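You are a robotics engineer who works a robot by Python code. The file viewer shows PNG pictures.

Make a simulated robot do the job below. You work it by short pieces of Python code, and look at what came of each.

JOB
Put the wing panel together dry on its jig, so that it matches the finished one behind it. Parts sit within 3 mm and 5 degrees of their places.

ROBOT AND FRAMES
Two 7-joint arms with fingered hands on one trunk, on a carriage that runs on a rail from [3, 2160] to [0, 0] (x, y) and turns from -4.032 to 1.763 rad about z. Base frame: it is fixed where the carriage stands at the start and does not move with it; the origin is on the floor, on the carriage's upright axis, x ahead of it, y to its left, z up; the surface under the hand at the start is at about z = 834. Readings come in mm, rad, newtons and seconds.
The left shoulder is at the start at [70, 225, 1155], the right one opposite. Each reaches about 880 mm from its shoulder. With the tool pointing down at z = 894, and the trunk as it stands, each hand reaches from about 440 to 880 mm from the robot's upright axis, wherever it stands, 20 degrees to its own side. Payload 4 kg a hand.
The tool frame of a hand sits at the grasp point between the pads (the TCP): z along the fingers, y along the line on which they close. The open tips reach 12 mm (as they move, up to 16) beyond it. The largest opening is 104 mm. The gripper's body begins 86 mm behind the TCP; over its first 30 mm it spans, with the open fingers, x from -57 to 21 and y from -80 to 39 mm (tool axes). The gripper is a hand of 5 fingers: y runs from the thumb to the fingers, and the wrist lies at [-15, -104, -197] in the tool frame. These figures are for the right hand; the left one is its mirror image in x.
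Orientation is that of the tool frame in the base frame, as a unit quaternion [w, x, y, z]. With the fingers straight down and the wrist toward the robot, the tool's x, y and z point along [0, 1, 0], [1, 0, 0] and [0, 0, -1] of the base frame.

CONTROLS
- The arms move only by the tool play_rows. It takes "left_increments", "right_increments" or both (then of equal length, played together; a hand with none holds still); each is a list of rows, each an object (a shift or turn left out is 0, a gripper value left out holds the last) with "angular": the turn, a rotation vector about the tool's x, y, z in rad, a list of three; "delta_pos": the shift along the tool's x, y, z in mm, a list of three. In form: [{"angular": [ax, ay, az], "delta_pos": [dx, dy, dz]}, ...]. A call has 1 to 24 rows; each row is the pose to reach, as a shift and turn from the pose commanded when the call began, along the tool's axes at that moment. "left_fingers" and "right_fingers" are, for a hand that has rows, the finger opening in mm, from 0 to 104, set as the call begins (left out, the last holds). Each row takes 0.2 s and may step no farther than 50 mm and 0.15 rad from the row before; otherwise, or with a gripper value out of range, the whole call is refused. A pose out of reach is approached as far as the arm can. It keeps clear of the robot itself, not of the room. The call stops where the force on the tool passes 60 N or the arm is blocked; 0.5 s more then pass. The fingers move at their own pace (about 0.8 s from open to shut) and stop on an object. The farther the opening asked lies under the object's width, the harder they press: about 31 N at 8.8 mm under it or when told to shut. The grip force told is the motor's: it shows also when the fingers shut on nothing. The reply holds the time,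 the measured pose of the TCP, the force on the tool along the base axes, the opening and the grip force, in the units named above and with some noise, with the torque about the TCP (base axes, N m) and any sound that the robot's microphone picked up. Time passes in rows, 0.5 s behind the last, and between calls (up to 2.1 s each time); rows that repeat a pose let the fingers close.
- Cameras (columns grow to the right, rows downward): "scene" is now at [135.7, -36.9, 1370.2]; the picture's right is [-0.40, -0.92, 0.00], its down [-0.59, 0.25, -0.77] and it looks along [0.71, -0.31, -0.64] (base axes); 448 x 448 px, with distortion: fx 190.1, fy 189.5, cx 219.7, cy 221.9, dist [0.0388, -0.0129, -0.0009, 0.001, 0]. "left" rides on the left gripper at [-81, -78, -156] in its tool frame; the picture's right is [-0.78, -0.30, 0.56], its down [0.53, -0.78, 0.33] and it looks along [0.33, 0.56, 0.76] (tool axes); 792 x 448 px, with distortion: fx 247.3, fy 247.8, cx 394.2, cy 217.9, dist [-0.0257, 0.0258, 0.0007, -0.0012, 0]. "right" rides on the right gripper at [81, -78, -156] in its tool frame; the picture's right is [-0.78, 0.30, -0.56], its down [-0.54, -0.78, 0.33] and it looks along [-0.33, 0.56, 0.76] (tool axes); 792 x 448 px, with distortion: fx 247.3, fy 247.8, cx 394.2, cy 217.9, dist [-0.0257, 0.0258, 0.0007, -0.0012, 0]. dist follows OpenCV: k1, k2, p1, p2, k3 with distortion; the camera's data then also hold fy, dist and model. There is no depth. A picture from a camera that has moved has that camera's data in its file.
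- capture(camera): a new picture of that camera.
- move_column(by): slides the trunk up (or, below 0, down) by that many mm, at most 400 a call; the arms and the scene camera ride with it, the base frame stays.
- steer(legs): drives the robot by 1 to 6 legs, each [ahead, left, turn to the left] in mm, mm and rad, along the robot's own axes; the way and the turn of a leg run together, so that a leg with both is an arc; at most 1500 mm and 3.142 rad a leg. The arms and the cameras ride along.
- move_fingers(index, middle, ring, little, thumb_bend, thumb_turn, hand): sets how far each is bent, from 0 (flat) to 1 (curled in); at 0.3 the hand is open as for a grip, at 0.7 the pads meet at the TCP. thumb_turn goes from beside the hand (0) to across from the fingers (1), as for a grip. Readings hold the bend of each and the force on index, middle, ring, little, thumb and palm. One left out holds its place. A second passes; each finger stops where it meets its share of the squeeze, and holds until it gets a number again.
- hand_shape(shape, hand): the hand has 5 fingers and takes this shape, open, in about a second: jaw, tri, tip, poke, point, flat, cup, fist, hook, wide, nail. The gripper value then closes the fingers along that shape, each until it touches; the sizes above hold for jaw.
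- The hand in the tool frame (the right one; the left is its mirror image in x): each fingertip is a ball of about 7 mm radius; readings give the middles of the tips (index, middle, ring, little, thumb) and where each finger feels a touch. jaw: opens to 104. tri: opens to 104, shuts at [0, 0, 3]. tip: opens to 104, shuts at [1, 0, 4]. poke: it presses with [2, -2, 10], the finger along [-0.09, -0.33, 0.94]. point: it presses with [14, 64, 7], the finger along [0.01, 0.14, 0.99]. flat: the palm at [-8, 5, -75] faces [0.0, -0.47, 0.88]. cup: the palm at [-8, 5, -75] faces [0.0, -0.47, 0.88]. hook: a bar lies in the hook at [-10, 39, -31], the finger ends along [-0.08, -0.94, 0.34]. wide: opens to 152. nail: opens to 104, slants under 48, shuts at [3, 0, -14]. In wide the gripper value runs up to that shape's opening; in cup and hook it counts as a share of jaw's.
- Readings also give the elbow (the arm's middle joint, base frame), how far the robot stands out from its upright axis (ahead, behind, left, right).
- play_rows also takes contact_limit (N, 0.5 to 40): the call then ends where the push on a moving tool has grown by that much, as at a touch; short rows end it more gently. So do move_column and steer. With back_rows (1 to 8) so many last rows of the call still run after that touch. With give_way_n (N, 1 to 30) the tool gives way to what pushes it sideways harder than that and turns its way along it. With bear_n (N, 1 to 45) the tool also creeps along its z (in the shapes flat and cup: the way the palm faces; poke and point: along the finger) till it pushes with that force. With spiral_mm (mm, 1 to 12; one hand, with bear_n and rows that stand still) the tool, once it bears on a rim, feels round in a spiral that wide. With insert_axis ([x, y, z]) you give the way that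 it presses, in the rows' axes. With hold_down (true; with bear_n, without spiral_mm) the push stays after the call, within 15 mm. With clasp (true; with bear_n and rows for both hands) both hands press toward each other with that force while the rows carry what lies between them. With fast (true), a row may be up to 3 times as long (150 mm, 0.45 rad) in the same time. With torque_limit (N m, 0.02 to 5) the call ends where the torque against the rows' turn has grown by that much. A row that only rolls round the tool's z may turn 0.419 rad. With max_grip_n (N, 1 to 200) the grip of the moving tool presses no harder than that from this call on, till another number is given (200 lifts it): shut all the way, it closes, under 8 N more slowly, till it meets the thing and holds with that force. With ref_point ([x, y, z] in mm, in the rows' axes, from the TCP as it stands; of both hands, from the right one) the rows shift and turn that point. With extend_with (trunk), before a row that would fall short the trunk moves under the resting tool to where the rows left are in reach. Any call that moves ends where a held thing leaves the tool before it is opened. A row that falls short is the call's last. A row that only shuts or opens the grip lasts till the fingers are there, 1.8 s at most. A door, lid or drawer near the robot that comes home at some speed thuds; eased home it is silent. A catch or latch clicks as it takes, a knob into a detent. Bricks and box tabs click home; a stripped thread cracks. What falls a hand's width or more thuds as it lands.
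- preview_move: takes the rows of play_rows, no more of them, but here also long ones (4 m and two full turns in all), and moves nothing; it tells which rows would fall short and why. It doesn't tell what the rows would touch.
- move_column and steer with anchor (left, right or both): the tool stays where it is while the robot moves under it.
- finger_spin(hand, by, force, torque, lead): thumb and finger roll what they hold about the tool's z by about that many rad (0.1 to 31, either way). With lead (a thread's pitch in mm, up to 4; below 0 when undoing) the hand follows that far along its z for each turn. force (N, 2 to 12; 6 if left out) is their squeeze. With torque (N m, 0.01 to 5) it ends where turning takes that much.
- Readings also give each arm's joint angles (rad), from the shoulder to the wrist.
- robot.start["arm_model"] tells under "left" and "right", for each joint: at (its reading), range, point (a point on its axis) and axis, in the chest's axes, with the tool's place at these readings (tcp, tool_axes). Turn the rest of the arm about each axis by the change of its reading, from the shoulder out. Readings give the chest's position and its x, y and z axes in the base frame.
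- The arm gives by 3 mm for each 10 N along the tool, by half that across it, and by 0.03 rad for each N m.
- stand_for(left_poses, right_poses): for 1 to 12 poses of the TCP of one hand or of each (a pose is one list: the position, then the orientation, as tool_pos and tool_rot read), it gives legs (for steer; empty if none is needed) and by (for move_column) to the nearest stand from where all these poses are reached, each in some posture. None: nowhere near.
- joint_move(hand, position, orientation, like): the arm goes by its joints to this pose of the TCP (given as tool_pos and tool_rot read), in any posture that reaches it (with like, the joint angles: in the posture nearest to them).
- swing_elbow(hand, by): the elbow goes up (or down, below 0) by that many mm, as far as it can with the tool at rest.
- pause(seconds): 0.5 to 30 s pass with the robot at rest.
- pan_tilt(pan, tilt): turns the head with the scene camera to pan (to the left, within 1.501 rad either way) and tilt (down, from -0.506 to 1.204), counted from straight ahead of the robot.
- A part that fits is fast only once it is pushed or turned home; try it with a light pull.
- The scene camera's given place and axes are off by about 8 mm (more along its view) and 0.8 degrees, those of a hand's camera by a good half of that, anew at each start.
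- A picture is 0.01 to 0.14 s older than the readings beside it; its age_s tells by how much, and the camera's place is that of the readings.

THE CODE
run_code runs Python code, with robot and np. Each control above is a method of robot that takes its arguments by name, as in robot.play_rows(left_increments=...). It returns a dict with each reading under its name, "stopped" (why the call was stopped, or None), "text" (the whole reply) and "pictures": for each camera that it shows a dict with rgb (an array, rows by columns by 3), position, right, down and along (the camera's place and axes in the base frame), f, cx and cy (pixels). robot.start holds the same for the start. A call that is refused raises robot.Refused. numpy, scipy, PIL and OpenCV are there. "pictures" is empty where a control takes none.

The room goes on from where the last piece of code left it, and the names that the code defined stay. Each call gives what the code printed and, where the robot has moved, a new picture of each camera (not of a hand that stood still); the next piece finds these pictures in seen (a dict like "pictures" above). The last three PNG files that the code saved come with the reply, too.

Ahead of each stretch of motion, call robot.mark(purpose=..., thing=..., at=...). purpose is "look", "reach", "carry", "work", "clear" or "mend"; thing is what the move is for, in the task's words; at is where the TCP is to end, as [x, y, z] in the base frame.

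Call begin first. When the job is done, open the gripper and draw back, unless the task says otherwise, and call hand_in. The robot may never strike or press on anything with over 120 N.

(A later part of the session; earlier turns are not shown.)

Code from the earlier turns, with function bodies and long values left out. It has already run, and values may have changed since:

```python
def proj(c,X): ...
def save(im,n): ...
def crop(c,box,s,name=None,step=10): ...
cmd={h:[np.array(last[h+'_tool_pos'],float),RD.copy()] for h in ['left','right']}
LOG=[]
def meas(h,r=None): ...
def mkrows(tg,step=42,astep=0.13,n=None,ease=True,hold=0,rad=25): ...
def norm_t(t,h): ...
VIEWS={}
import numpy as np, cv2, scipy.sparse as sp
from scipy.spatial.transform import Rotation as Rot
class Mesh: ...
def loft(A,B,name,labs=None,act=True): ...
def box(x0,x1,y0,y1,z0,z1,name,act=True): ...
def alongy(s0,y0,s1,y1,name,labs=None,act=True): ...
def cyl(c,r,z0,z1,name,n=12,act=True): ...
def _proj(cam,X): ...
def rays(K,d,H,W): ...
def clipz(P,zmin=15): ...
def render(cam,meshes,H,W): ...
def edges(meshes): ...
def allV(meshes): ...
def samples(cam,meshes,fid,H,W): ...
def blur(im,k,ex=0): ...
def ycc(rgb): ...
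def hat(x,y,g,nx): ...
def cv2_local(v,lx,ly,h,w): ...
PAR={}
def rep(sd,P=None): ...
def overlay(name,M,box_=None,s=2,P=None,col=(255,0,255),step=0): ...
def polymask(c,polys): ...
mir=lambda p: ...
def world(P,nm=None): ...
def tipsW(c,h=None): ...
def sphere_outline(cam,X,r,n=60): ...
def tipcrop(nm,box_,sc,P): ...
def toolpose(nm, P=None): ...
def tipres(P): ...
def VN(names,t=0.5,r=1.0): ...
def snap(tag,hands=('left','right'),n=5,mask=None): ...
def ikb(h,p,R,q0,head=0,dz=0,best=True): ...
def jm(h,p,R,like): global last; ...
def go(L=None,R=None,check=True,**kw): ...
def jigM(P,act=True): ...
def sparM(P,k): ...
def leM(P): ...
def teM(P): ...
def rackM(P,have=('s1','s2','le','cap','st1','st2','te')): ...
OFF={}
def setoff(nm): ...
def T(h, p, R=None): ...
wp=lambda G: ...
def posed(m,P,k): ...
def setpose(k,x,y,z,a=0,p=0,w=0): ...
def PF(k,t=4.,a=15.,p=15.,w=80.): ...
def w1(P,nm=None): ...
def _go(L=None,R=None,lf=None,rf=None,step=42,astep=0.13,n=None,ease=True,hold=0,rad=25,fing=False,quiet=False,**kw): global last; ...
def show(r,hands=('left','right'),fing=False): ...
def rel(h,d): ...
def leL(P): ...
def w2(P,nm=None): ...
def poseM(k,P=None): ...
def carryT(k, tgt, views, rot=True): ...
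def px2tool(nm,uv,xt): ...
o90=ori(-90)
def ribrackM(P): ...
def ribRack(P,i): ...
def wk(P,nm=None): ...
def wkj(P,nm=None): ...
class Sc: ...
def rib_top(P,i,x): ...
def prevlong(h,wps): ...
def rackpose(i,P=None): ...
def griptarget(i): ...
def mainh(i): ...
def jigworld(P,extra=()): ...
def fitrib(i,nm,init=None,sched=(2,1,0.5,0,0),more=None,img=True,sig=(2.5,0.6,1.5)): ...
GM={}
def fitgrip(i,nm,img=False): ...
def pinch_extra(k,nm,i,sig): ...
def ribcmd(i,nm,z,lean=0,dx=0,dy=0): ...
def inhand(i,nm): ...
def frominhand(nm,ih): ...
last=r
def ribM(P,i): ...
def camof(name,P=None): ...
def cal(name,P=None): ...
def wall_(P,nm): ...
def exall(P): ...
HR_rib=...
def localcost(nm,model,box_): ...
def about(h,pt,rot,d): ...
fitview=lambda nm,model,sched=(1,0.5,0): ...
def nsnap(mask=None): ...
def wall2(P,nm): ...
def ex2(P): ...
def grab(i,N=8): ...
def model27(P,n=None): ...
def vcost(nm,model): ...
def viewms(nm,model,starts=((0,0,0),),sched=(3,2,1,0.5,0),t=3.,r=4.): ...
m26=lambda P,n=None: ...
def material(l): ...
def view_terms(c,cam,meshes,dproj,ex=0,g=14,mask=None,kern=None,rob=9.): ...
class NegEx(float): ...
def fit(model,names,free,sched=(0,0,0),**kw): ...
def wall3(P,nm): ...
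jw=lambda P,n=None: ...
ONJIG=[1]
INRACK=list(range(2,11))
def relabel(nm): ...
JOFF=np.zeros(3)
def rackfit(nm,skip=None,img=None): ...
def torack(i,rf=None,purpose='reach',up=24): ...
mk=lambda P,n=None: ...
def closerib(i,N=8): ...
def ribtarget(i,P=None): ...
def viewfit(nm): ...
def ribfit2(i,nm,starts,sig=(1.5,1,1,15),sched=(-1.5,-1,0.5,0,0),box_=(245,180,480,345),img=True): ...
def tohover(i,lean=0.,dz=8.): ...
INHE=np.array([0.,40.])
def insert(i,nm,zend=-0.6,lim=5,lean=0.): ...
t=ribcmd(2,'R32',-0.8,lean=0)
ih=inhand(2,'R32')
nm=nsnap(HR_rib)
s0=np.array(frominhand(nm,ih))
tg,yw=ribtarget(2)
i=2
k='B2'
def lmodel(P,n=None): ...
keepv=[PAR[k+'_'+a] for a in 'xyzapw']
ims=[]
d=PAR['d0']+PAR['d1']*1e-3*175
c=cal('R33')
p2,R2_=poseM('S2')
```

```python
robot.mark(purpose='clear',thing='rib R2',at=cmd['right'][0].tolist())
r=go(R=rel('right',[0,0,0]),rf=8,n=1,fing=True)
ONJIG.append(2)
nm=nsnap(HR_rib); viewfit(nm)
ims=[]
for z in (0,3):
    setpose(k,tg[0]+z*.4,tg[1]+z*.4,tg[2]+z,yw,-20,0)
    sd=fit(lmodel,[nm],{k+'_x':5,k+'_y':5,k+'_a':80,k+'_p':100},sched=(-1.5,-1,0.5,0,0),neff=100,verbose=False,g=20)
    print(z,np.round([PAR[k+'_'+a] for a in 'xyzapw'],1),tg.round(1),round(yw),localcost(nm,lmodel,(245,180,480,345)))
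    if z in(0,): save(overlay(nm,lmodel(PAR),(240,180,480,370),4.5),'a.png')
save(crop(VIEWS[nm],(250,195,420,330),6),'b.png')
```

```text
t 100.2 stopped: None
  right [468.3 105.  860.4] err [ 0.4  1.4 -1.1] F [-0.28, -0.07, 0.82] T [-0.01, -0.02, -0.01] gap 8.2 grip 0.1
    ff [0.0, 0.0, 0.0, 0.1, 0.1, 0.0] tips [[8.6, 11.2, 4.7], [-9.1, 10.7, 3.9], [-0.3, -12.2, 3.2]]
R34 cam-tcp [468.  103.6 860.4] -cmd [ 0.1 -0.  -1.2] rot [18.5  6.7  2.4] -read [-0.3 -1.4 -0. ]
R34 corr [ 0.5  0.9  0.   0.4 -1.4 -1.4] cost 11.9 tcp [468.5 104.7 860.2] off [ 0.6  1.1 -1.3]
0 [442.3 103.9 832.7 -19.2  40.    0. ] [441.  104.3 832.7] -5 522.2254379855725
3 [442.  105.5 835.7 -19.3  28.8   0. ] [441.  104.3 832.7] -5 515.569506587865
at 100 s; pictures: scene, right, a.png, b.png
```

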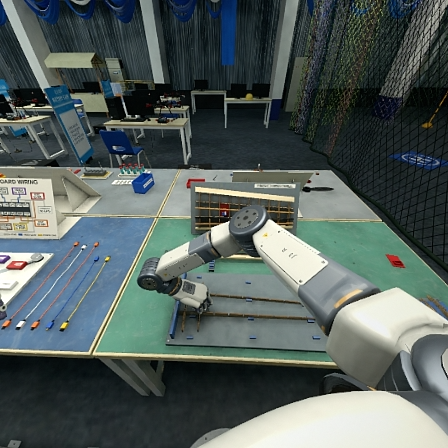

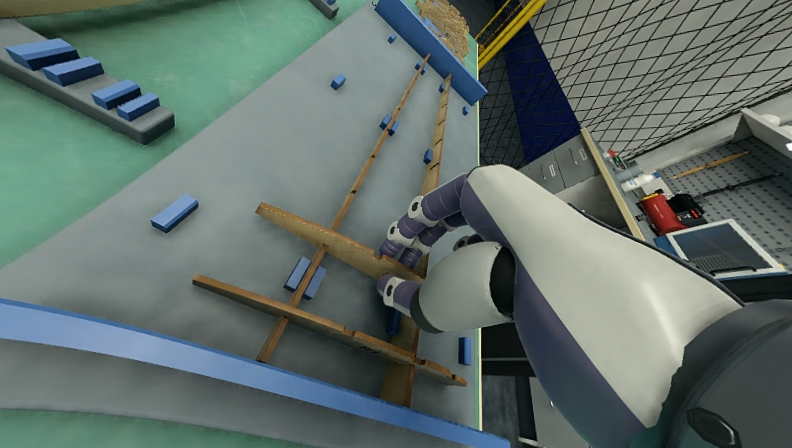

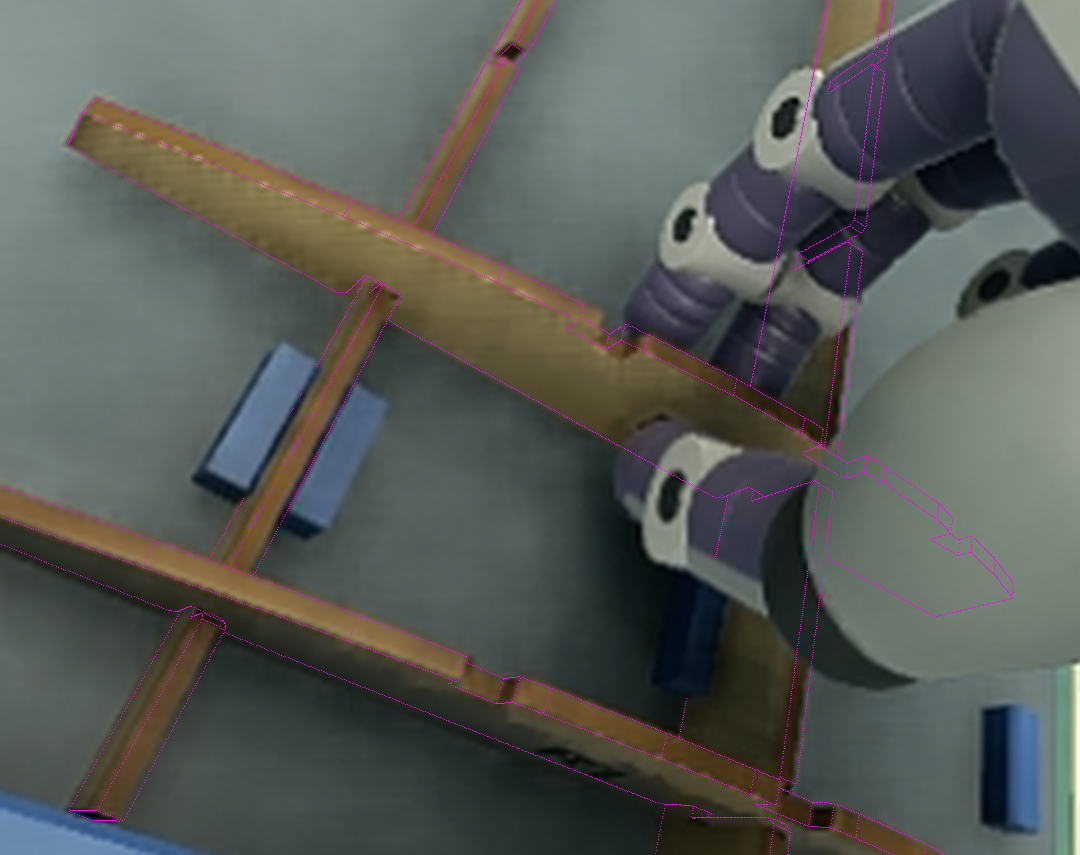

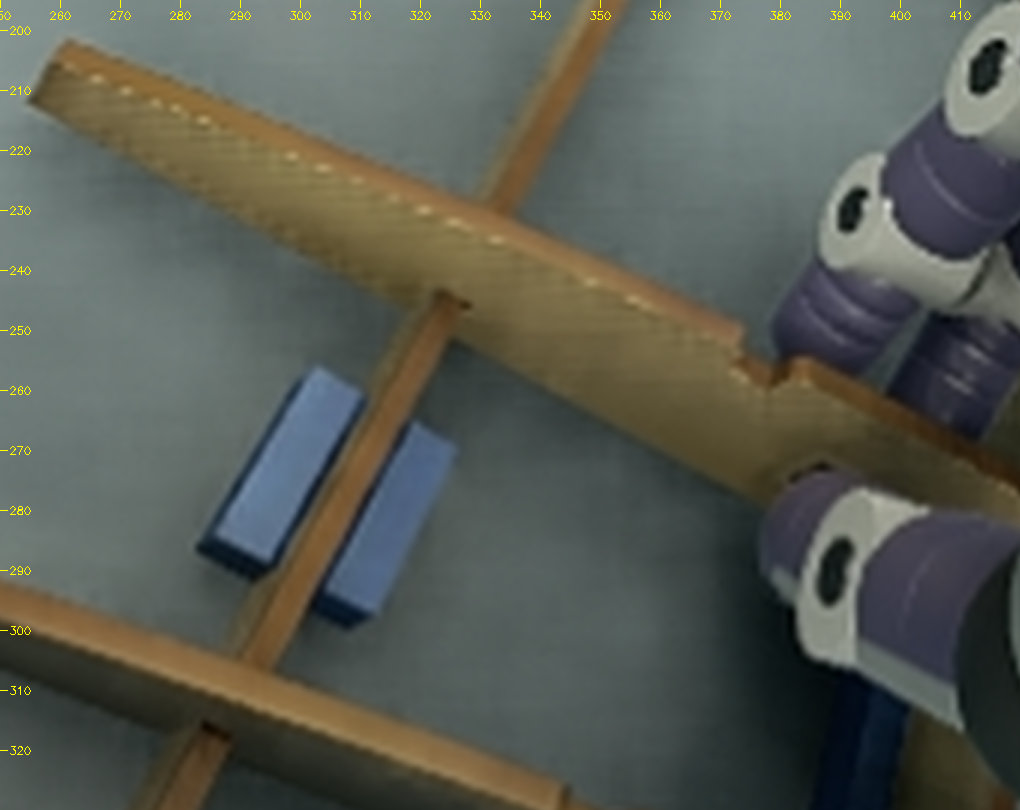

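```python
setpose('B2',tg[0]+.5,tg[1],tg[2],-12,35,0)
nm=torack(3)
```

```text
t 104.3 stopped: None
  right [ 467.7 -561.8  866.4] err [  1.3   1.4 -10.8] F [0.1, 2.2, 5.8] T [0.01, 0.02, -0.01] gap 8.6 grip 0.0
   right_touch : [None, [-14.0, 3.6, 7.8], None, None, None]
R35 cam-tcp [ 467.4 -562.6  865.5] -cmd [  0.9   0.6 -11.7] rot [13.2  6.4 -0.4] -read [-0.3 -0.8 -0.9]
R35 corr [ 0.   0.9 -0.4 -3.1  1.2  0.4] cost 9.3 tcp [ 467.3 -562.2  865.4] off [  0.8   1.  -11.7]
grip target [ 468.4 -564.1  851.2]
at 104 s; pictures: scene, right, a.png
```

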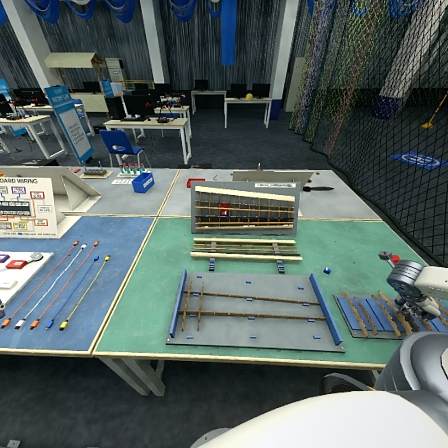

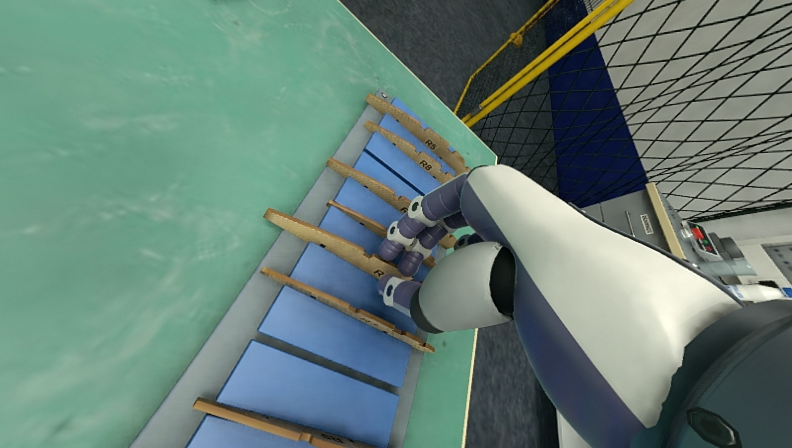

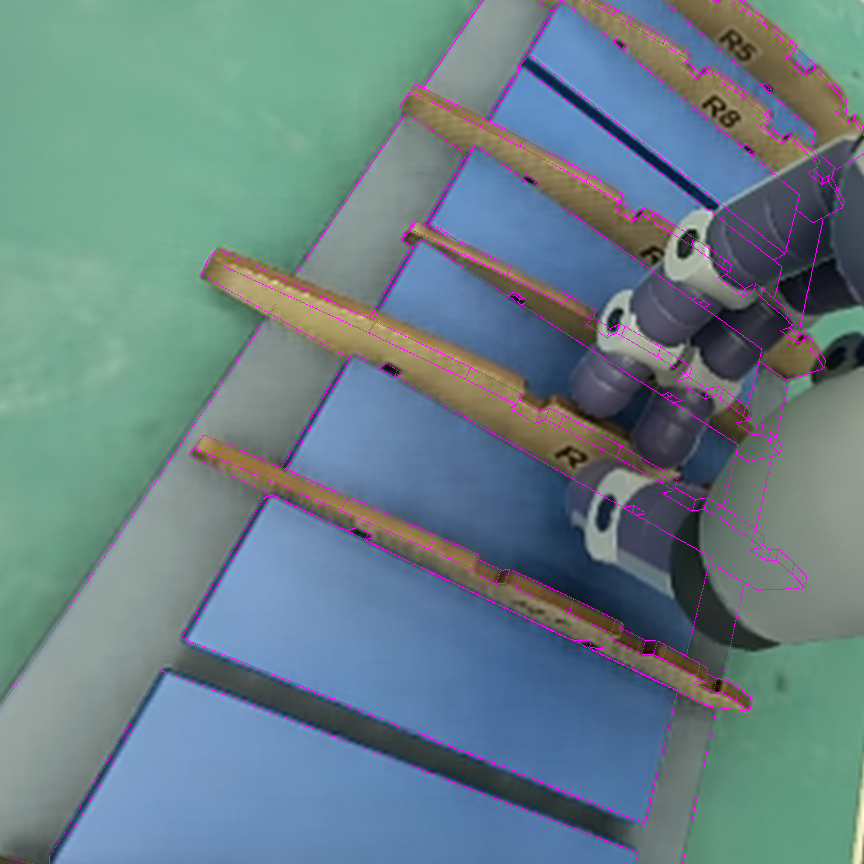

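```python
print(last['text']); print(cmd['right']); a,kw,rr=LOG[-1]; print(len(a['right_increments']),kw)
p0,R0=VIEWS['R34']['cmd']
for row in a['right_increments']: print((p0+R0@row['delta_pos']).round(1),np.round(row['angular'],3))
for a,kw,rr in LOG[-12:]: print(rr.get('time'),np.round(rr.get('right_joints',[]),2) if 'right_joints' in rr else [k for k in rr][:30])
```

```text
81, 1.869, -2.135, 1.71, -2.295, 1.133, -0.902]
right_elbow: [221.6, -507.1, 1283.9]
right joints allow a turn about the tool's z of: [6.283, -2.618]
trunk travel left (down, up): [-777.0, 163.0]
robot x, y, heading: [-1.0, 0.4, 0.444]
stands out: [1129.0, 228.0, 2207.0, 753.0]
chest position: [0.2, -0.0, 1277.2]
chest axes: [[0.9051, 0.4252, -0.0001], [-0.4252, 0.9051, -0.0008], [-0.0002, 0.0008, 1.0]]
head pan, tilt: [-0.407, 0.691]
[array([ 466.429, -563.172,  877.167]), array([[ 1.,  0.,  0.],
       [ 0., -1.,  0.],
       [ 0.,  0., -1.]])]
18 {}
[467.9 103.6 877.2] [-0. -0.  0.]
[467.9  82.8 898.9] [ 0.002 -0.    -0.001]
[467.8  38.  898.7] [ 0.01  -0.    -0.003]
[467.7  -6.8 898.4] [ 0.019 -0.    -0.006]
[467.6 -51.6 898.1] [ 0.028 -0.    -0.009]
[467.5 -96.4 897.8] [ 0.036 -0.    -0.011]
[ 467.4 -141.2  897.5] [ 0.045 -0.001 -0.014]
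[ 467.2 -186.   897.2] [ 0.054 -0.001 -0.017]
[ 467.1 -230.8  896.9] [ 0.063 -0.001 -0.019]
[ 467.  -275.6  896.6] [ 0.071 -0.001 -0.022]
[ 466.9 -320.4  896.3] [ 0.08  -0.001 -0.025]
[ 466.8 -365.2  896.1] [ 0.089 -0.001 -0.028]
[ 466.7 -410.   895.8] [ 0.097 -0.001 -0.03 ]
[ 466.6 -454.8  895.5] [ 0.106 -0.001 -0.033]
[ 466.5 -499.7  895.2] [ 0.115 -0.001 -0.036]
[ 466.4 -535.   890.9] [ 0.12  -0.002 -0.037]
[ 466.4 -555.2  881.2] [ 0.12  -0.002 -0.037]
[ 466.4 -563.2  877.2] [ 0.12  -0.002 -0.037]
None ['stopped', 'text', 'clock', 'left_tool_pos', 'left_tool_rot', 'left_ft_force', 'left_torque', 'left_finger_gap', 'left_grip_force', 'left_shape', 'left_bend', 'left_finger forces', 'left_fingertips', 'left_joint angles', 'left_elbow', 'right_tool_pos', 'right_tool_rot', 'right_ft_force', 'right_torque', 'right_finger_gap', 'right_grip_force', 'right_shape', 'right_bend', 'right_finger forces', 'right_fingertips', 'right_joint angles', 'right_elbow', "right joints allow a turn about the tool's z of", 'trunk travel left (down, up)', 'robot x, y, heading']
None ['stopped', 'text', 'clock', 'left_tool_pos', 'left_tool_rot', 'left_ft_force', 'left_torque', 'left_finger_gap', 'left_grip_force', 'left_shape', 'left_bend', 'left_finger forces', 'left_fingertips', 'left_joint angles', 'left_elbow', 'right_tool_pos', 'right_tool_rot', 'right_ft_force', 'right_torque', 'right_finger_gap', 'right_grip_force', 'right_shape', 'right_bend', 'right_finger forces', 'right_fingertips', 'right_joint angles', 'right_elbow', "right joints allow a turn about the tool's z of", 'trunk travel left (down, up)', 'robot x, y, heading']
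None ['stopped', 'text', 'clock', 'left_tool_pos', 'left_tool_rot', 'left_ft_force', 'left_mean force', 'left_torque', 'left_finger_gap', 'left_grip_force', 'left_shape', 'left_bend', 'left_finger forces', 'left_fingertips', 'left_joint angles', 'left_elbow', 'right_tool_pos', 'right_tool_rot', 'right_ft_force', 'right_mean force', 'right_torque', 'right_finger_gap', 'right_grip_force', 'right_shape', 'right_bend', 'right_finger forces', 'right_fingertips', 'right_touch', 'right_joint angles', 'right_elbow']
None ['stopped', 'text', 'clock', 'left_tool_pos', 'left_tool_rot', 'left_ft_force', 'left_torque', 'left_finger_gap', 'left_grip_force', 'left_shape', 'left_bend', 'left_finger forces', 'left_fingertips', 'left_joint angles', 'left_elbow', 'right_tool_pos', 'right_tool_rot', 'right_ft_force', 'right_torque', 'right_finger_gap', 'right_grip_force', 'right_shape', 'right_bend', 'right_finger forces', 'right_fingertips', 'right_joint angles', 'right_elbow', "right joints allow a turn about the tool's z of", 'trunk travel left (down, up)', 'robot x, y, heading']
None ['stopped', 'text', 'clock', 'left_tool_pos', 'left_tool_rot', 'left_ft_force', 'left_torque', 'left_finger_gap', 'left_grip_force', 'left_shape', 'left_bend', 'left_finger forces', 'left_fingertips', 'left_joint angles', 'left_elbow', 'right_tool_pos', 'right_tool_rot', 'right_ft_force', 'right_torque', 'right_finger_gap', 'right_grip_force', 'right_shape', 'right_bend', 'right_finger forces', 'right_fingertips', 'right_joint angles', 'right_elbow', "right joints allow a turn about the tool's z of", 'trunk travel left (down, up)', 'robot x, y, heading']
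None ['stopped', 'text', 'clock', 'left_tool_pos', 'left_tool_rot', 'left_ft_force', 'left_torque', 'left_finger_gap', 'left_grip_force', 'left_shape', 'left_bend', 'left_finger forces', 'left_fingertips', 'left_joint angles', 'left_elbow', 'right_tool_pos', 'right_tool_rot', 'right_ft_force', 'right_torque', 'right_finger_gap', 'right_grip_force', 'right_shape', 'right_bend', 'right_finger forces', 'right_fingertips', 'right_joint angles', 'right_elbow', "right joints allow a turn about the tool's z of", 'trunk travel left (down, up)', 'robot x, y, heading']
None ['stopped', 'text', 'clock', 'left_tool_pos', 'left_tool_rot', 'left_ft_force', 'left_mean force', 'left_torque', 'left_finger_gap', 'left_grip_force', 'left_shape', 'left_bend', 'left_finger forces', 'left_fingertips', 'left_joint angles', 'left_elbow', 'right_tool_pos', 'right_tool_rot', 'right_ft_force', 'right_mean force', 'right_torque', 'right_finger_gap', 'right_grip_force', 'right_shape', 'right_bend', 'right_finger forces', 'right_fingertips', 'right_touch', 'right_joint angles', 'right_elbow']
None ['stopped', 'text', 'clock', 'left_tool_pos', 'left_tool_rot', 'left_ft_force', 'left_torque', 'left_finger_gap', 'left_grip_force', 'left_shape', 'left_bend', 'left_finger forces', 'left_fingertips', 'left_joint angles', 'left_elbow', 'right_tool_pos', 'right_tool_rot', 'right_ft_force', 'right_torque', 'right_finger_gap', 'right_grip_force', 'right_shape', 'right_bend', 'right_finger forces', 'right_fingertips', 'right_touch', 'right_joint angles', 'right_elbow', "right joints allow a turn about the tool's z of", 'trunk travel left (down, up)']
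None ['stopped', 'text', 'clock', 'left_tool_pos', 'left_tool_rot', 'left_ft_force', 'left_torque', 'left_finger_gap', 'left_grip_force', 'left_shape', 'left_bend', 'left_finger forces', 'left_fingertips', 'left_joint angles', 'left_elbow', 'right_tool_pos', 'right_tool_rot', 'right_ft_force', 'right_torque', 'right_finger_gap', 'right_grip_force', 'right_shape', 'right_bend', 'right_finger forces', 'right_fingertips', 'right_touch', 'right_joint angles', 'right_elbow', "right joints allow a turn about the tool's z of", 'trunk travel left (down, up)']
None ['stopped', 'text', 'clock', 'left_tool_pos', 'left_tool_rot', 'left_ft_force', 'left_torque', 'left_finger_gap', 'left_grip_force', 'left_shape', 'left_bend', 'left_finger forces', 'left_fingertips', 'left_joint angles', 'left_elbow', 'right_tool_pos', 'right_tool_rot', 'right_ft_force', 'right_torque', 'right_finger_gap', 'right_grip_force', 'right_shape', 'right_bend', 'right_finger forces', 'right_fingertips', 'right_touch', 'right_joint angles', 'right_elbow', "right joints allow a turn about the tool's z of", 'trunk travel left (down, up)']
None ['stopped', 'text', 'clock', 'left_tool_pos', 'left_tool_rot', 'left_ft_force', 'left_mean force', 'left_torque', 'left_finger_gap', 'left_grip_force', 'left_shape', 'left_bend', 'left_finger forces', 'left_fingertips', 'left_joint angles', 'left_elbow', 'right_tool_pos', 'right_tool_rot', 'right_ft_force', 'right_mean force', 'right_torque', 'right_finger_gap', 'right_grip_force', 'right_shape', 'right_bend', 'right_finger forces', 'right_fingertips', 'right_joint angles', 'right_elbow', "right joints allow a turn about the tool's z of"]
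None ['stopped', 'text', 'clock', 'left_tool_pos', 'left_tool_rot', 'left_ft_force', 'left_torque', 'left_finger_gap', 'left_grip_force', 'left_shape', 'left_bend', 'left_finger forces', 'left_fingertips', 'left_joint angles', 'left_elbow', 'right_tool_pos', 'right_tool_rot', 'right_ft_force', 'right_torque', 'right_finger_gap', 'right_grip_force', 'right_shape', 'right_bend', 'right_finger forces', 'right_fingertips', 'right_touch', 'right_joint angles', 'right_elbow', "right joints allow a turn about the tool's z of", 'trunk travel left (down, up)']
at 104 s; pictures: none, as the robot has not moved
```

```python
print(last['text'][:1500])
for a,kw,rr in LOG[-22:]: print(round(rr['clock'],1),np.round(rr['right_tool_pos'],1),np.round(rr['right_joint angles'],2),rr['chest position'],rr['trunk travel left (down, up)'],rr['right_elbow'],np.round(rr['left_tool_pos']))
```

```text
clock: 104.3
left_tool_pos: [279.1, 463.8, 1128.9]
left_tool_rot: [0.0, 0.535, 0.845, 0.0]
left_ft_force: [1.3, 0.1, -0.2]
left_torque: [-0.02, -0.01, 0.01]
left_finger_gap: 9.4
left_grip_force: 0.1
left_shape: tri
left_bend: [0.66, 0.66, 0.95, 0.96, 0.66, 1.0]
left_finger forces: [0.0, 0.0, 0.0, 0.0, 0.0, 0.0]
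left_fingertips: [[-9.7, 12.2, 3.5], [7.6, 11.4, 3.9], [25.6, -6.9, -55.1], [35.5, -9.5, -60.9], [-0.6, -12.9, 2.7]]
left_joint angles: [1.833, 1.417, -1.66, 2.344, -1.953, 1.286, -2.154]
left_elbow: [-108.5, 563.1, 1295.7]
right_tool_pos: [467.7, -561.8, 866.4]
right_tool_rot: [-0.008, 1.0, 0.001, -0.004]
right_ft_force: [0.1, 2.2, 5.8]
right_torque: [0.01, 0.02, -0.01]
right_finger_gap: 8.6
right_grip_force: 0.0
right_shape: tri
right_bend: [0.67, 0.71, 0.95, 0.96, 0.67, 1.0]
right_finger forces: [0.0, 6.1, 0.0, 0.1, 0.0, 0.1]
right_fingertips: [[8.6, 11.2, 4.7], [-9.4, 6.1, 0.9], [-24.8, -7.2, -54.9], [-36.3, -8.3, -62.3], [-0.3, -12.2, 3.2]]
right_touch: [-, [-14.0, 3.6, 7.8], -, -, -]
right_joint angles: [1.381, 1.869, -2.135, 1.71, -2.295, 1.133, -0.902]
right_elbow: [221.6, -507.1, 1283.9]
right joints allow a turn about the tool's z of: [6.283, -2.618]
trunk travel left (down, up): [-777.0, 163.0]
robot x, y, heading: [-1.0, 0.4, 0.444]
stands out: [1129.0, 228.0, 2207.0, 753.0]
chest position: [0.2, -0.0, 1277.2]
chest axes: [[0.9051, 0.4252, -0.0001], [-0.4252, 0.9051, -0.0008], [-0.0002, 0.0008, 1.0]]
head pan, tilt: [-0.407, 0.691]
52.8 [ 472.  -491.9  859.4] [ 0.78  1.72 -1.68  1.84 -2.3   1.16 -0.59] [-0.8, 0.8, 1287.1] [-782.0, 158.0] [283.1, -487.4, 1304.8] [ 280.  463. 1131.]
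53.8 [ 472.1 -492.2  859.6] [ 0.78  1.72 -1.68  1.84 -2.3   1.16 -0.59] [-0.8, 0.6, 1287.1] [-782.0, 158.0] [283.1, -487.4, 1304.8] [ 280.  463. 1131.]
57.9 [467.2 156.7 889.9] [ 1.4   0.05 -1.96  1.24 -1.56  1.78  0.09] [-0.5, -0.4, 1288.4] [-782.0, 158.0] [461.2, -32.2, 1224.7] [ 280.  463. 1131.]
59.0 [468.1 151.1 890.4] [ 1.4   0.04 -1.98  1.24 -1.56  1.8   0.06] [-0.4, -0.4, 1288.4] [-782.0, 158.0] [461.6, -28.0, 1221.2] [ 280.  463. 1131.]
62.5 [470.4 153.  871.4] [ 1.36 -0.01 -2.01  1.15 -1.59  1.81  0.01] [-0.3, -0.4, 1288.3] [-783.0, 157.0] [449.0, -13.0, 1208.4] [ 280.  463. 1131.]
64.0 [468.6 151.5 871. ] [ 1.36 -0.   -2.01  1.16 -1.58  1.81  0.02] [-0.2, -0.3, 1288.3] [-783.0, 157.0] [451.4, -14.9, 1208.2] [ 280.  463. 1131.]
65.0 [468.9 153.6 870.4] [ 1.36 -0.01 -2.01  1.16 -1.6   1.8  -0.01] [-0.2, -0.4, 1288.4] [-783.0, 157.0] [453.6, -13.5, 1209.4] [ 280.  463. 1131.]
67.0 [469.8 153.  864.3] [ 1.35 -0.01 -2.02  1.15 -1.6   1.79 -0.02] [-0.2, -0.5, 1288.4] [-783.0, 157.0] [451.2, -11.3, 1205.0] [ 280.  463. 1131.]
67.8 [469.1 153.4 862.8] [ 1.35 -0.01 -2.02  1.14 -1.6   1.79 -0.02] [-0.9, -0.6, 1288.5] [-783.0, 157.0] [451.2, -11.3, 1205.0] [ 279.  463. 1131.]
70.1 [470.2 151.4 861.8] [ 1.35 -0.01 -2.02  1.15 -1.61  1.79 -0.02] [-0.4, -0.5, 1288.4] [-782.0, 158.0] [448.7, -15.4, 1204.3] [ 280.  463. 1131.]
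75.0 [ 470.2 -662.3  876.3] [ 1.36  1.87 -2.14  1.41 -2.17  0.92 -1.14] [-0.4, -0.1, 1283.0] [-782.0, 158.0] [223.0, -508.5, 1292.5] [ 280.  463. 1131.]
76.0 [ 471.6 -658.9  862.8] [ 1.35  1.83 -2.2   1.39 -2.17  0.88 -1.09] [-0.1, -0.2, 1283.1] [-778.0, 162.0] [236.5, -508.1, 1287.9] [ 280.  463. 1131.]
77.2 [ 470.5 -659.8  860.8] [ 1.35  1.83 -2.2   1.39 -2.17  0.88 -1.09] [-0.7, -0.5, 1283.6] [-778.0, 162.0] [236.5, -508.1, 1287.9] [ 280.  463. 1131.]
81.8 [471.2 105.1 892.5] [ 1.46  0.16 -2.04  1.42 -1.53  1.76  0.11] [-0.7, -0.0, 1284.0] [-778.0, 162.0] [479.0, -64.3, 1237.1] [ 280.  463. 1131.]
86.2 [ 469.8 -664.4  878.1] [ 1.41  1.88 -2.18  1.41 -2.19  0.93 -1.16] [0.2, -0.3, 1284.6] [-778.0, 162.0] [218.7, -512.1, 1285.8] [ 280.  463. 1131.]
88.4 [ 468.8 -665.5  852.9] [ 1.4   1.81 -2.28  1.36 -2.18  0.85 -1.08] [-0.0, -0.2, 1284.6] [-778.0, 162.0] [241.0, -503.5, 1281.8] [ 280.  463. 1131.]
89.8 [ 468.5 -666.   853. ] [ 1.4   1.81 -2.28  1.36 -2.18  0.85 -1.08] [-0.0, -0.4, 1284.6] [-778.0, 162.0] [239.1, -505.5, 1281.6] [ 280.  463. 1131.]
94.4 [467.7 104.9 891.5] [ 1.46  0.16 -2.03  1.42 -1.51  1.76  0.15] [0.3, -0.1, 1281.8] [-778.0, 162.0] [480.5, -65.6, 1237.7] [ 280.  463. 1131.]
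97.7 [466.7 105.7 862.1] [ 1.39  0.08 -2.07  1.26 -1.51  1.79  0.12] [-0.5, 0.5, 1282.0] [-777.0, 163.0] [464.2, -40.5, 1210.2] [ 279.  463. 1131.]
98.8 [466.7 104.3 861.4] [ 1.39  0.1  -2.06  1.28 -1.51  1.78  0.12] [-0.3, 0.7, 1281.9] [-777.0, 163.0] [467.6, -45.8, 1212.8] [ 280.  463. 1131.]
100.2 [468.3 105.  860.4] [ 1.39  0.09 -2.06  1.28 -1.51  1.78  0.12] [2.1, 0.9, 1281.3] [-777.0, 163.0] [466.2, -46.3, 1210.2] [ 280.  463. 1131.]
104.3 [ 467.7 -561.8  866.4] [ 1.38  1.87 -2.13  1.71 -2.3   1.13 -0.9 ] [0.2, -0.0, 1277.2] [-777.0, 163.0] [221.6, -507.1, 1283.9] [ 279.  464. 1129.]
at 104 s; pictures: none, as the robot has not moved
```

```python
am=robot.start['arm_model']['right']; print([ (j.get('range')) for j in am['joints']] if isinstance(am,dict) and 'joints' in am else am)
print(robot.preview_move(right_increments=[{'delta_pos':[0,0,0]}])['text'][:600])
print(robot.preview_move(right_increments=[{'delta_pos':[0,0,-10]}])['text'][:600])
c=robot.capture(camera='right'); print(c.keys()); print(c['text'][:800])
```

```text
{'at': [0.25587, 1.84726, 0.39305, 2.23699, -1.37462, 1.40551, -2.38639], 'range': [[-1.15192, 2.96706], [-0.40143, 2.56563], [-2.56563, 2.56563], [0.03491, 2.51327], [-2.86234, 2.86234], [-2.00713, 2.00713], [-3.00197, 3.00197]], 'point': [[70.0, -155.0, 0.0], [70.0, -225.0, 0.0], [62.9, -323.1, 26.9], [62.5, -550.0, 101.6], [140.1, -494.6, 143.8], [286.3, -347.3, 209.3], [319.4, -347.3, 165.4]], 'axis': [[0.0, -1.0, 0.0], [-0.9674, 0.0, -0.2531], [-0.0691, -0.962, 0.264], [-0.5954, 0.2521, 0.7628], [0.672, 0.6766, 0.3009], [-0.5479, 0.7277, -0.4126], [0.602, 0.0005, -0.7985]], 'slides': [False, False, False, False, False, False, False], 'tcp': [390.8, -332.2, 12.1], 'tool_axes': [[-0.0008, 1.0, 0.0], [1.0, 0.0008, 0.0002], [0.0002, 0.0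, -1.0]]}
every row is in reach
right fingertips at the last pose, as now bent (base frame): [[477.0, -573.0, 860.0], [459.0, -568.0, 863.0], [443.0, -556.0, 920.0], [432.0, -555.0, 927.0], [468.0, -550.0, 861.0]]
every row is in reach
right fingertips at the last pose, as now bent (base frame): [[477.0, -573.0, 870.0], [459.0, -568.0, 873.0], [443.0, -556.0, 930.0], [432.0, -555.0, 937.0], [468.0, -550.0, 871.0]]
dict_keys(['stopped', 'text', 'taken', 'pictures'])
taken
at 104 s; pictures: scene
```

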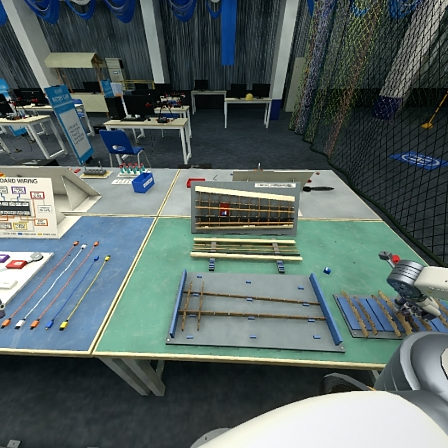

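```python
import re,json as _j
def tipsof(t,h):
    m=re.search(h+r' fingertips at the last pose[^\[]*(\[\[.*?\]\])',t); return np.array(_j.loads(m.group(1))) if m else None
def sync(h,N=14,amp=(120,220,120),apply=True):
    rng=np.random.default_rng(1); ft=np.array(last[h+'_fingertips']); A=[];B=[]
    p0,R0=cmd[h]
    for k in range(3*N):
        dw=rng.uniform(-1,1,3)*np.array(amp); dw[2]=abs(dw[2]); d=R0.T@dw
        t=robot.preview_move(**{h+'_increments':[{'delta_pos':[float(x) for x in d]}]})['text']
        if 'every row is in reach' not in t: continue
        A.append(ft+d);B.append(tipsof(t,h))
        if len(A)>=N: break
    A=np.vstack(A);B=np.vstack(B); R=Rot.align_vectors(B-B.mean(0),A-A.mean(0))[0].as_matrix(); p=B.mean(0)-R@A.mean(0)
    print('sync',h,len(A)//5,'dp',(p-p0).round(2),'drot',(Rot.from_matrix(R@R0.T).as_rotvec()*1e3).round(1),'rms',(A@R.T+p-B).std(0).round(2))
    if apply: cmd[h]=[p,R]
    return p,R
import time; t0=time.time(); p,R=sync('right',apply=False); print(time.time()-t0,p,meas('right')[0],toolpose('R35')[0]); print((Rot.from_matrix(meas('right')[1]@R.T).as_rotvec()*1e3).round(1),(Rot.from_matrix(toolpose('R35')[1]@R.T).as_rotvec()*1e3).round(1))
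```

```text
sync right 14 dp [  1.75   1.11 -12.83] drot [18.   6.4  2.7] rms [0.36 0.34 0.45]
2.0143864154815674 [ 468.18  -562.058  864.338] [ 467.7 -561.8  866.4] [ 467.255 -562.186  865.417]
[-2.   1.7 -0.7] [-7.9  1.2 -2.7]
at 104 s; pictures: scene
```

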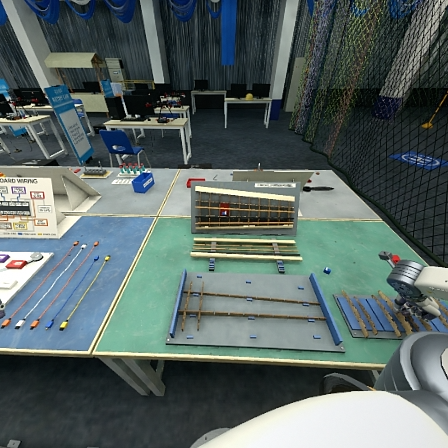

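```python
sync('right'); sync('left',amp=(100,100,60))
OFF['right']=(np.array([0.,0,0]),np.eye(3))
_go0=_go
def go(L=None,R=None,check=True,**kw):
    if check:
        tg={h:norm_t(t,h) for h,t in [('left',L),('right',R)] if t is not None}
        rows,poses=mkrows(tg,**{k:v for k,v in kw.items() if k in ('step','astep','n','ease','hold','rad')})
        t=robot.preview_move(**{h+'_increments':rows[h] for h in rows})['text']
        if 'every row is in reach' not in t: print(t); raise RuntimeError('not in reach')
    r=_go(L=L,R=R,**kw)
    for h,t in [('left',L),('right',R)]:
        if t is not None: sync(h,N=20 if r['stopped'] or 'bear_n' in kw else 14)
    return r
g=griptarget(3); robot.mark(purpose='mend',thing='rib R3',at=(g+[0,0,22]).tolist())
r=go(R=(g+[0,0,22],o90),step=10,fing=True)
nm=nsnap(); rackfit(nm,img='a.png'); print(griptarget(3))
```

```text
sync right 14 dp [  1.75   1.11 -12.83] drot [18.   6.4  2.7] rms [0.36 0.34 0.45]
sync left 14 dp [ 0.   -0.32 -1.17] drot [ 0.7 -0.4 -1.1] rms [0.45 0.5  0.38]
t 105.2 stopped: None
  right [ 466.9 -564.3  873.3] err [-1.5 -0.2  0.1] F [-0.3, -0.3, -0.7] T [-0.02, 0.01, -0.03] gap 8.9 grip 0.1
    ff [0.0, 0.0, 0.1, 0.1, 0.0, 0.0] tips [[8.6, 11.2, 4.7], [-8.0, 11.8, 2.9], [-0.3, -12.2, 3.2]]
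sync right 14 dp [-0.   -0.   -0.17] drot [0.7 0.4 0.2] rms [0.32 0.32 0.66]
R36 cam-tcp [ 467.7 -565.2  873.2] -cmd [-0.8 -1.2  0.2] rot [-3.4 -1.5  1.1] -read [ 0.8 -0.9 -0.1]
R36 corr [-0.3  0.3 -1.4 -5.5 -0.  -1.2] cost 9.0 tcp [ 467.3 -565.7  872.3] off [-1.2 -1.6 -0.7]
[ 468.429 -564.072  851.167]
at 105 s; pictures: scene, right, a.png
```

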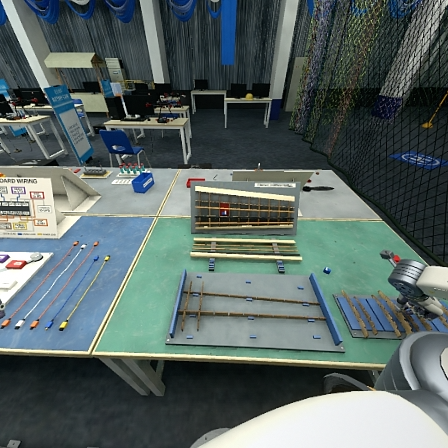

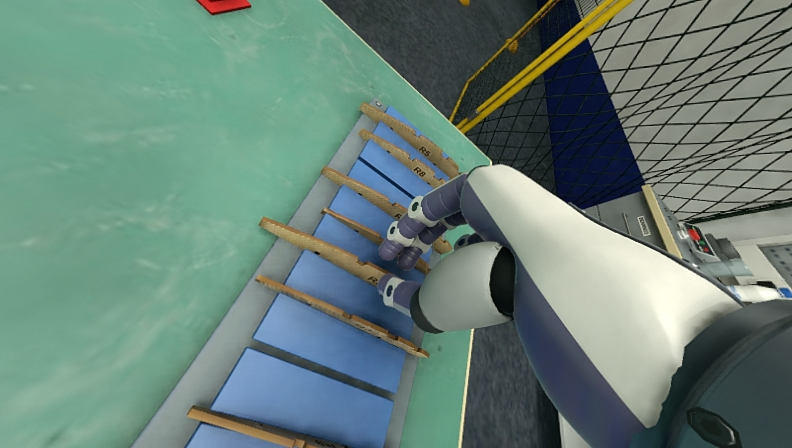

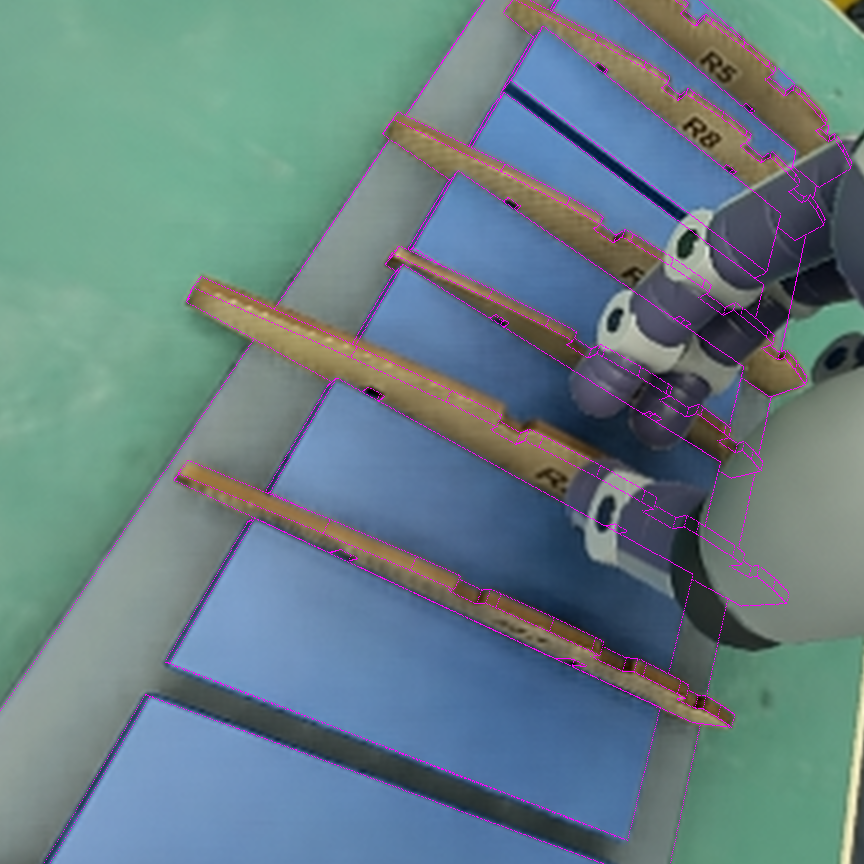

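```python
def ribinrack(i,nm,starts=(0,150,-100)):
    model=lambda P,n=None: ribrackM(P)+[ribRack(P,j) for j in INRACK]; best=None
    for p_ in starts:
        PAR.update({'q%dx'%i:0,'q%dy'%i:0,'q%dp'%i:p_})
        sd=fit(model,[nm],{'q%dx'%i:2,'q%dy'%i:1.,'q%dp'%i:150},sched=(-1.5,-1,0.5,0,0),neff=100,verbose=False,g=20,mean={'q%dx'%i:0,'q%dy'%i:0,'q%dp'%i:0}); c_=vcost(nm,model)
        v={k:PAR[k] for k in sd}; print(np.round(list(v.values()),1),round(c_,2))
        if best is None or c_<best[0]: best=(c_,v)
    PAR.update(best[1]); save(overlay(nm,model(PAR),(200,130,470,400),3.2),'a.png')
ribinrack(3,nm)
```

```text
[ -0.1   0.4 136.2] 8.51
[ -0.1   0.4 136.7] 8.52
[ -0.2   0.4 136.2] 8.5
at 105 s; pictures: a.png
```

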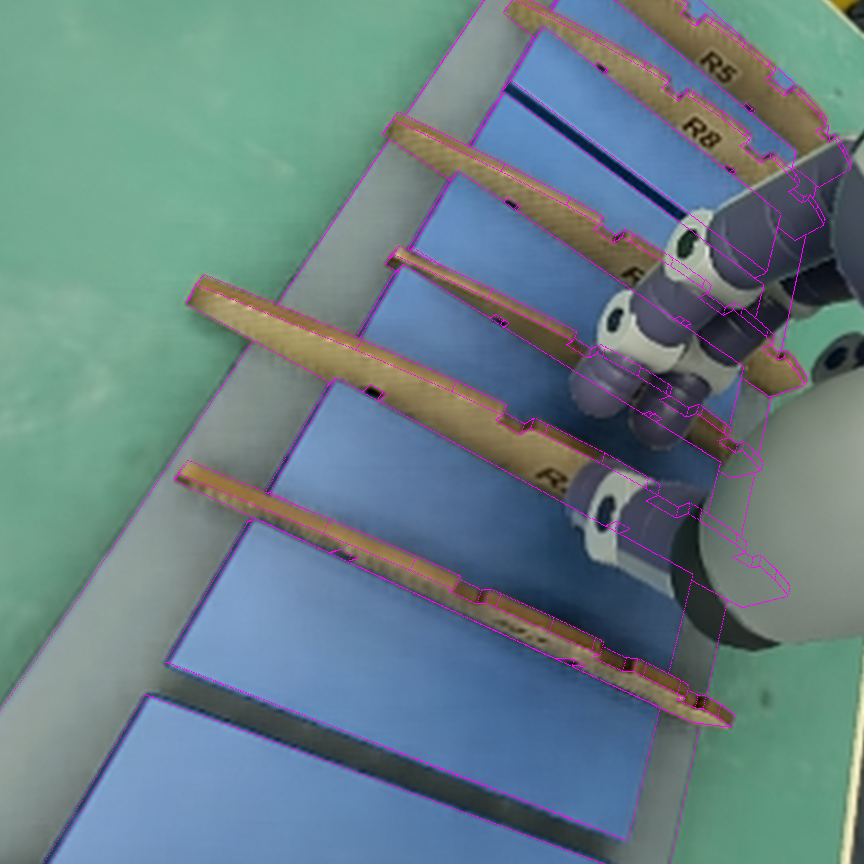

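```python
g=griptarget(3); t1=T('right',g+[0,-2.6,11],o90); t2=T('right',g+[0,-1.2,0],o90)
robot.mark(purpose='reach',thing='rib R3',at=t2[0].tolist())
r=go(R=[t1,t2],step=6,contact_limit=4,rad=2,fing=True)
if not r['stopped']: nm=closerib(3)
```

```text
t 106.8 stopped: None
  right [ 468.3 -562.9  853.5] err [-1.1  0.3  1.6] F [0.5, -0.2, 0.6] T [0.0, 0.0, -0.01] gap 8.8 grip 0.1
    ff [0.0, 0.1, 0.0, 0.1, 0.1, 0.1] tips [[8.6, 11.2, 4.7], [-7.7, 12.0, 3.3], [-0.3, -12.2, 3.2]]
sync right 14 dp [-0.04  0.26  0.25] drot [-0.3  0.2  0.5] rms [0.37 0.54 0.41]
t 108.2 stopped: None
  right [ 468.3 -563.1  853.1] err [-1.1 -0.2  1. ] F [0.28, -0.57, 0.41] T [0.02, 0.01, 0.01] gap 1.0 grip 7.2
    ff [2.9, 3.5, 0.1, 0.0, 6.2, 0.1] tips [[8.8, 7.7, 4.0], [-9.1, 7.0, 3.9], [-0.2, -5.7, 2.4]]
   right_touch : [[8.7, 2.8, 4.1], [-9.2, 2.4, 3.1], None, None, [0.3, -0.9, 2.5]]
sync right 14 dp [-0.    0.03 -0.14] drot [-0.7  0.7 -0.4] rms [0.3  0.38 0.31]
R37 cam-tcp [ 471.4 -565.2  851.1] -cmd [ 2.1 -2.3 -0.9] rot [-1.8 -3.8 -0.4] -read [ 3.1 -2.1 -2. ]
R37 corr [-1.5  2.   0.1 -1.9  1.  -0.4] cost 8.1 tcp [ 469.7 -563.5  851.4] off [ 0.3 -0.6 -0.6]
grip at [28.5  0.3 21.9] [0.  0.  1.9]
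at 108 s; pictures: scene, right, a.png
```

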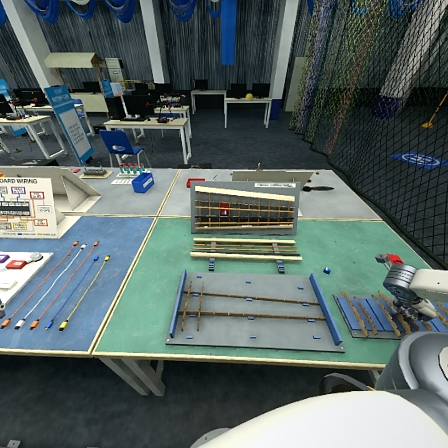

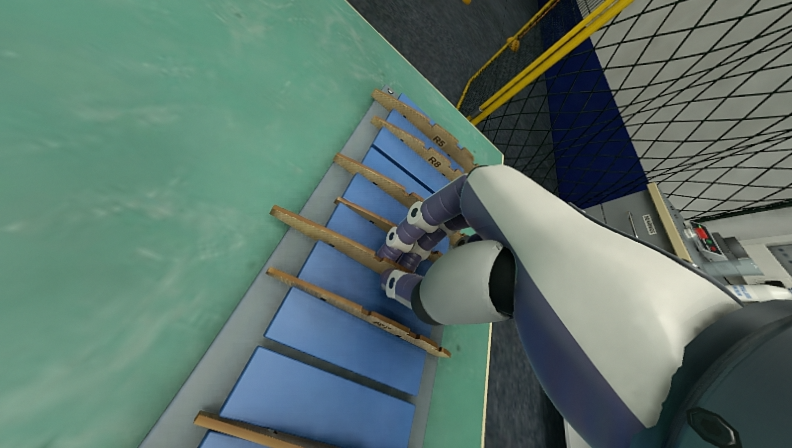

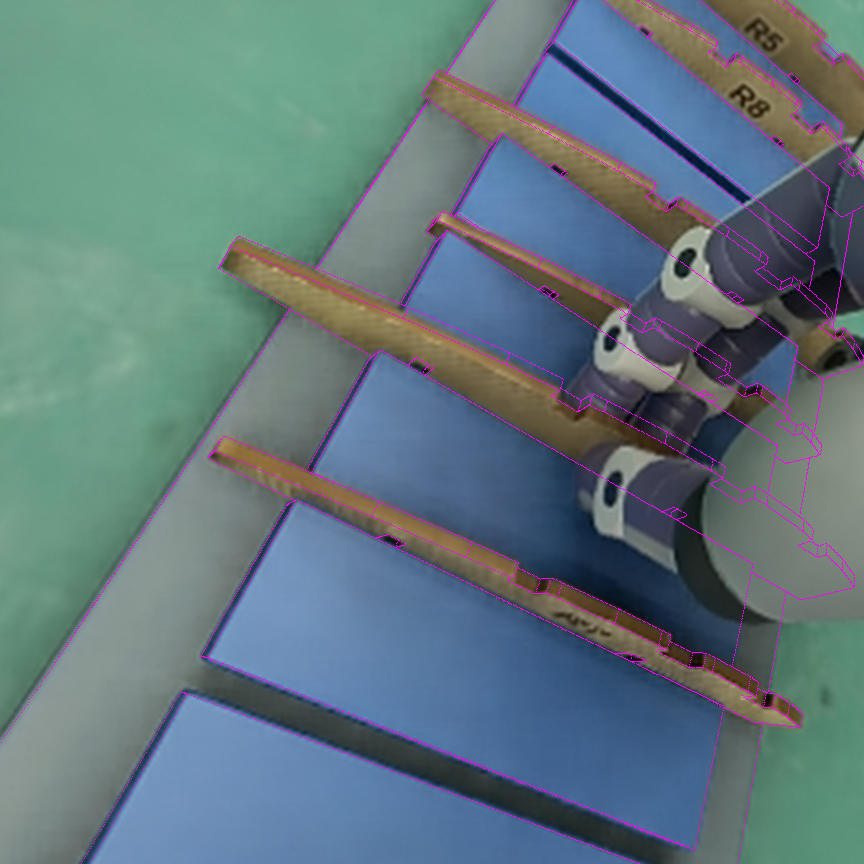

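```python
INRACK.remove(3); print(JOFF,INHE)
nm=tohover(3)
save(overlay(nm,jigworld(PAR,[3]),(160,130,520,448),3),'b.png')
```

```text
[0. 0. 0.] [ 0. 40.]
t 112.2 stopped: None
  right [469.   53.8 891. ] err [-0.4  0.2  1. ] F [-0.3, 0.7, 0.9] T [0.0, -0.01, -0.01] gap 0.1 grip 8.0
    ff [3.4, 3.8, 0.1, 0.1, 7.1, 0.0] tips [[8.9, 6.8, 3.9], [-7.7, 7.0, 3.9], [-0.1, -7.6, 3.0]]
   right_touch : [[9.1, 2.6, 4.2], [-8.5, 2.3, 3.2], None, None, [-0.7, -0.8, 2.8]]
sync right 14 dp [-0.1  -0.35  0.38] drot [-0.2 -0.6 -1.1] rms [0.31 0.39 0.33]
R38 cam-tcp [468.7  53.  889.3] -cmd [-0.6 -0.3 -1.1] rot [ 0.9 -1.5  2.4] -read [-0.3 -0.8 -1.7]
R38 corr [ 1.1  0.1  1.2  0.1 -0.1  0.6] cost 10.4 tcp [469.8  53.  890.5] off [ 0.5 -0.3  0.1]
  [441.6  53.2 865.6  -0.1  30.5  -0.2] 536
  [441.6  53.3 865.6  -0.5  32.6   0.1] 537
  [441.6  53.3 865.6  -0.8  30.2  -0.5] 535
pinch [28.2  0.9 21.4] in hand [ 3. 69.  2.] main err [ 0.8  -1.25 33.03] rear err [ 0.71 -0.9  32.92]
at 112 s; pictures: scene, right, a.png, b.png
```

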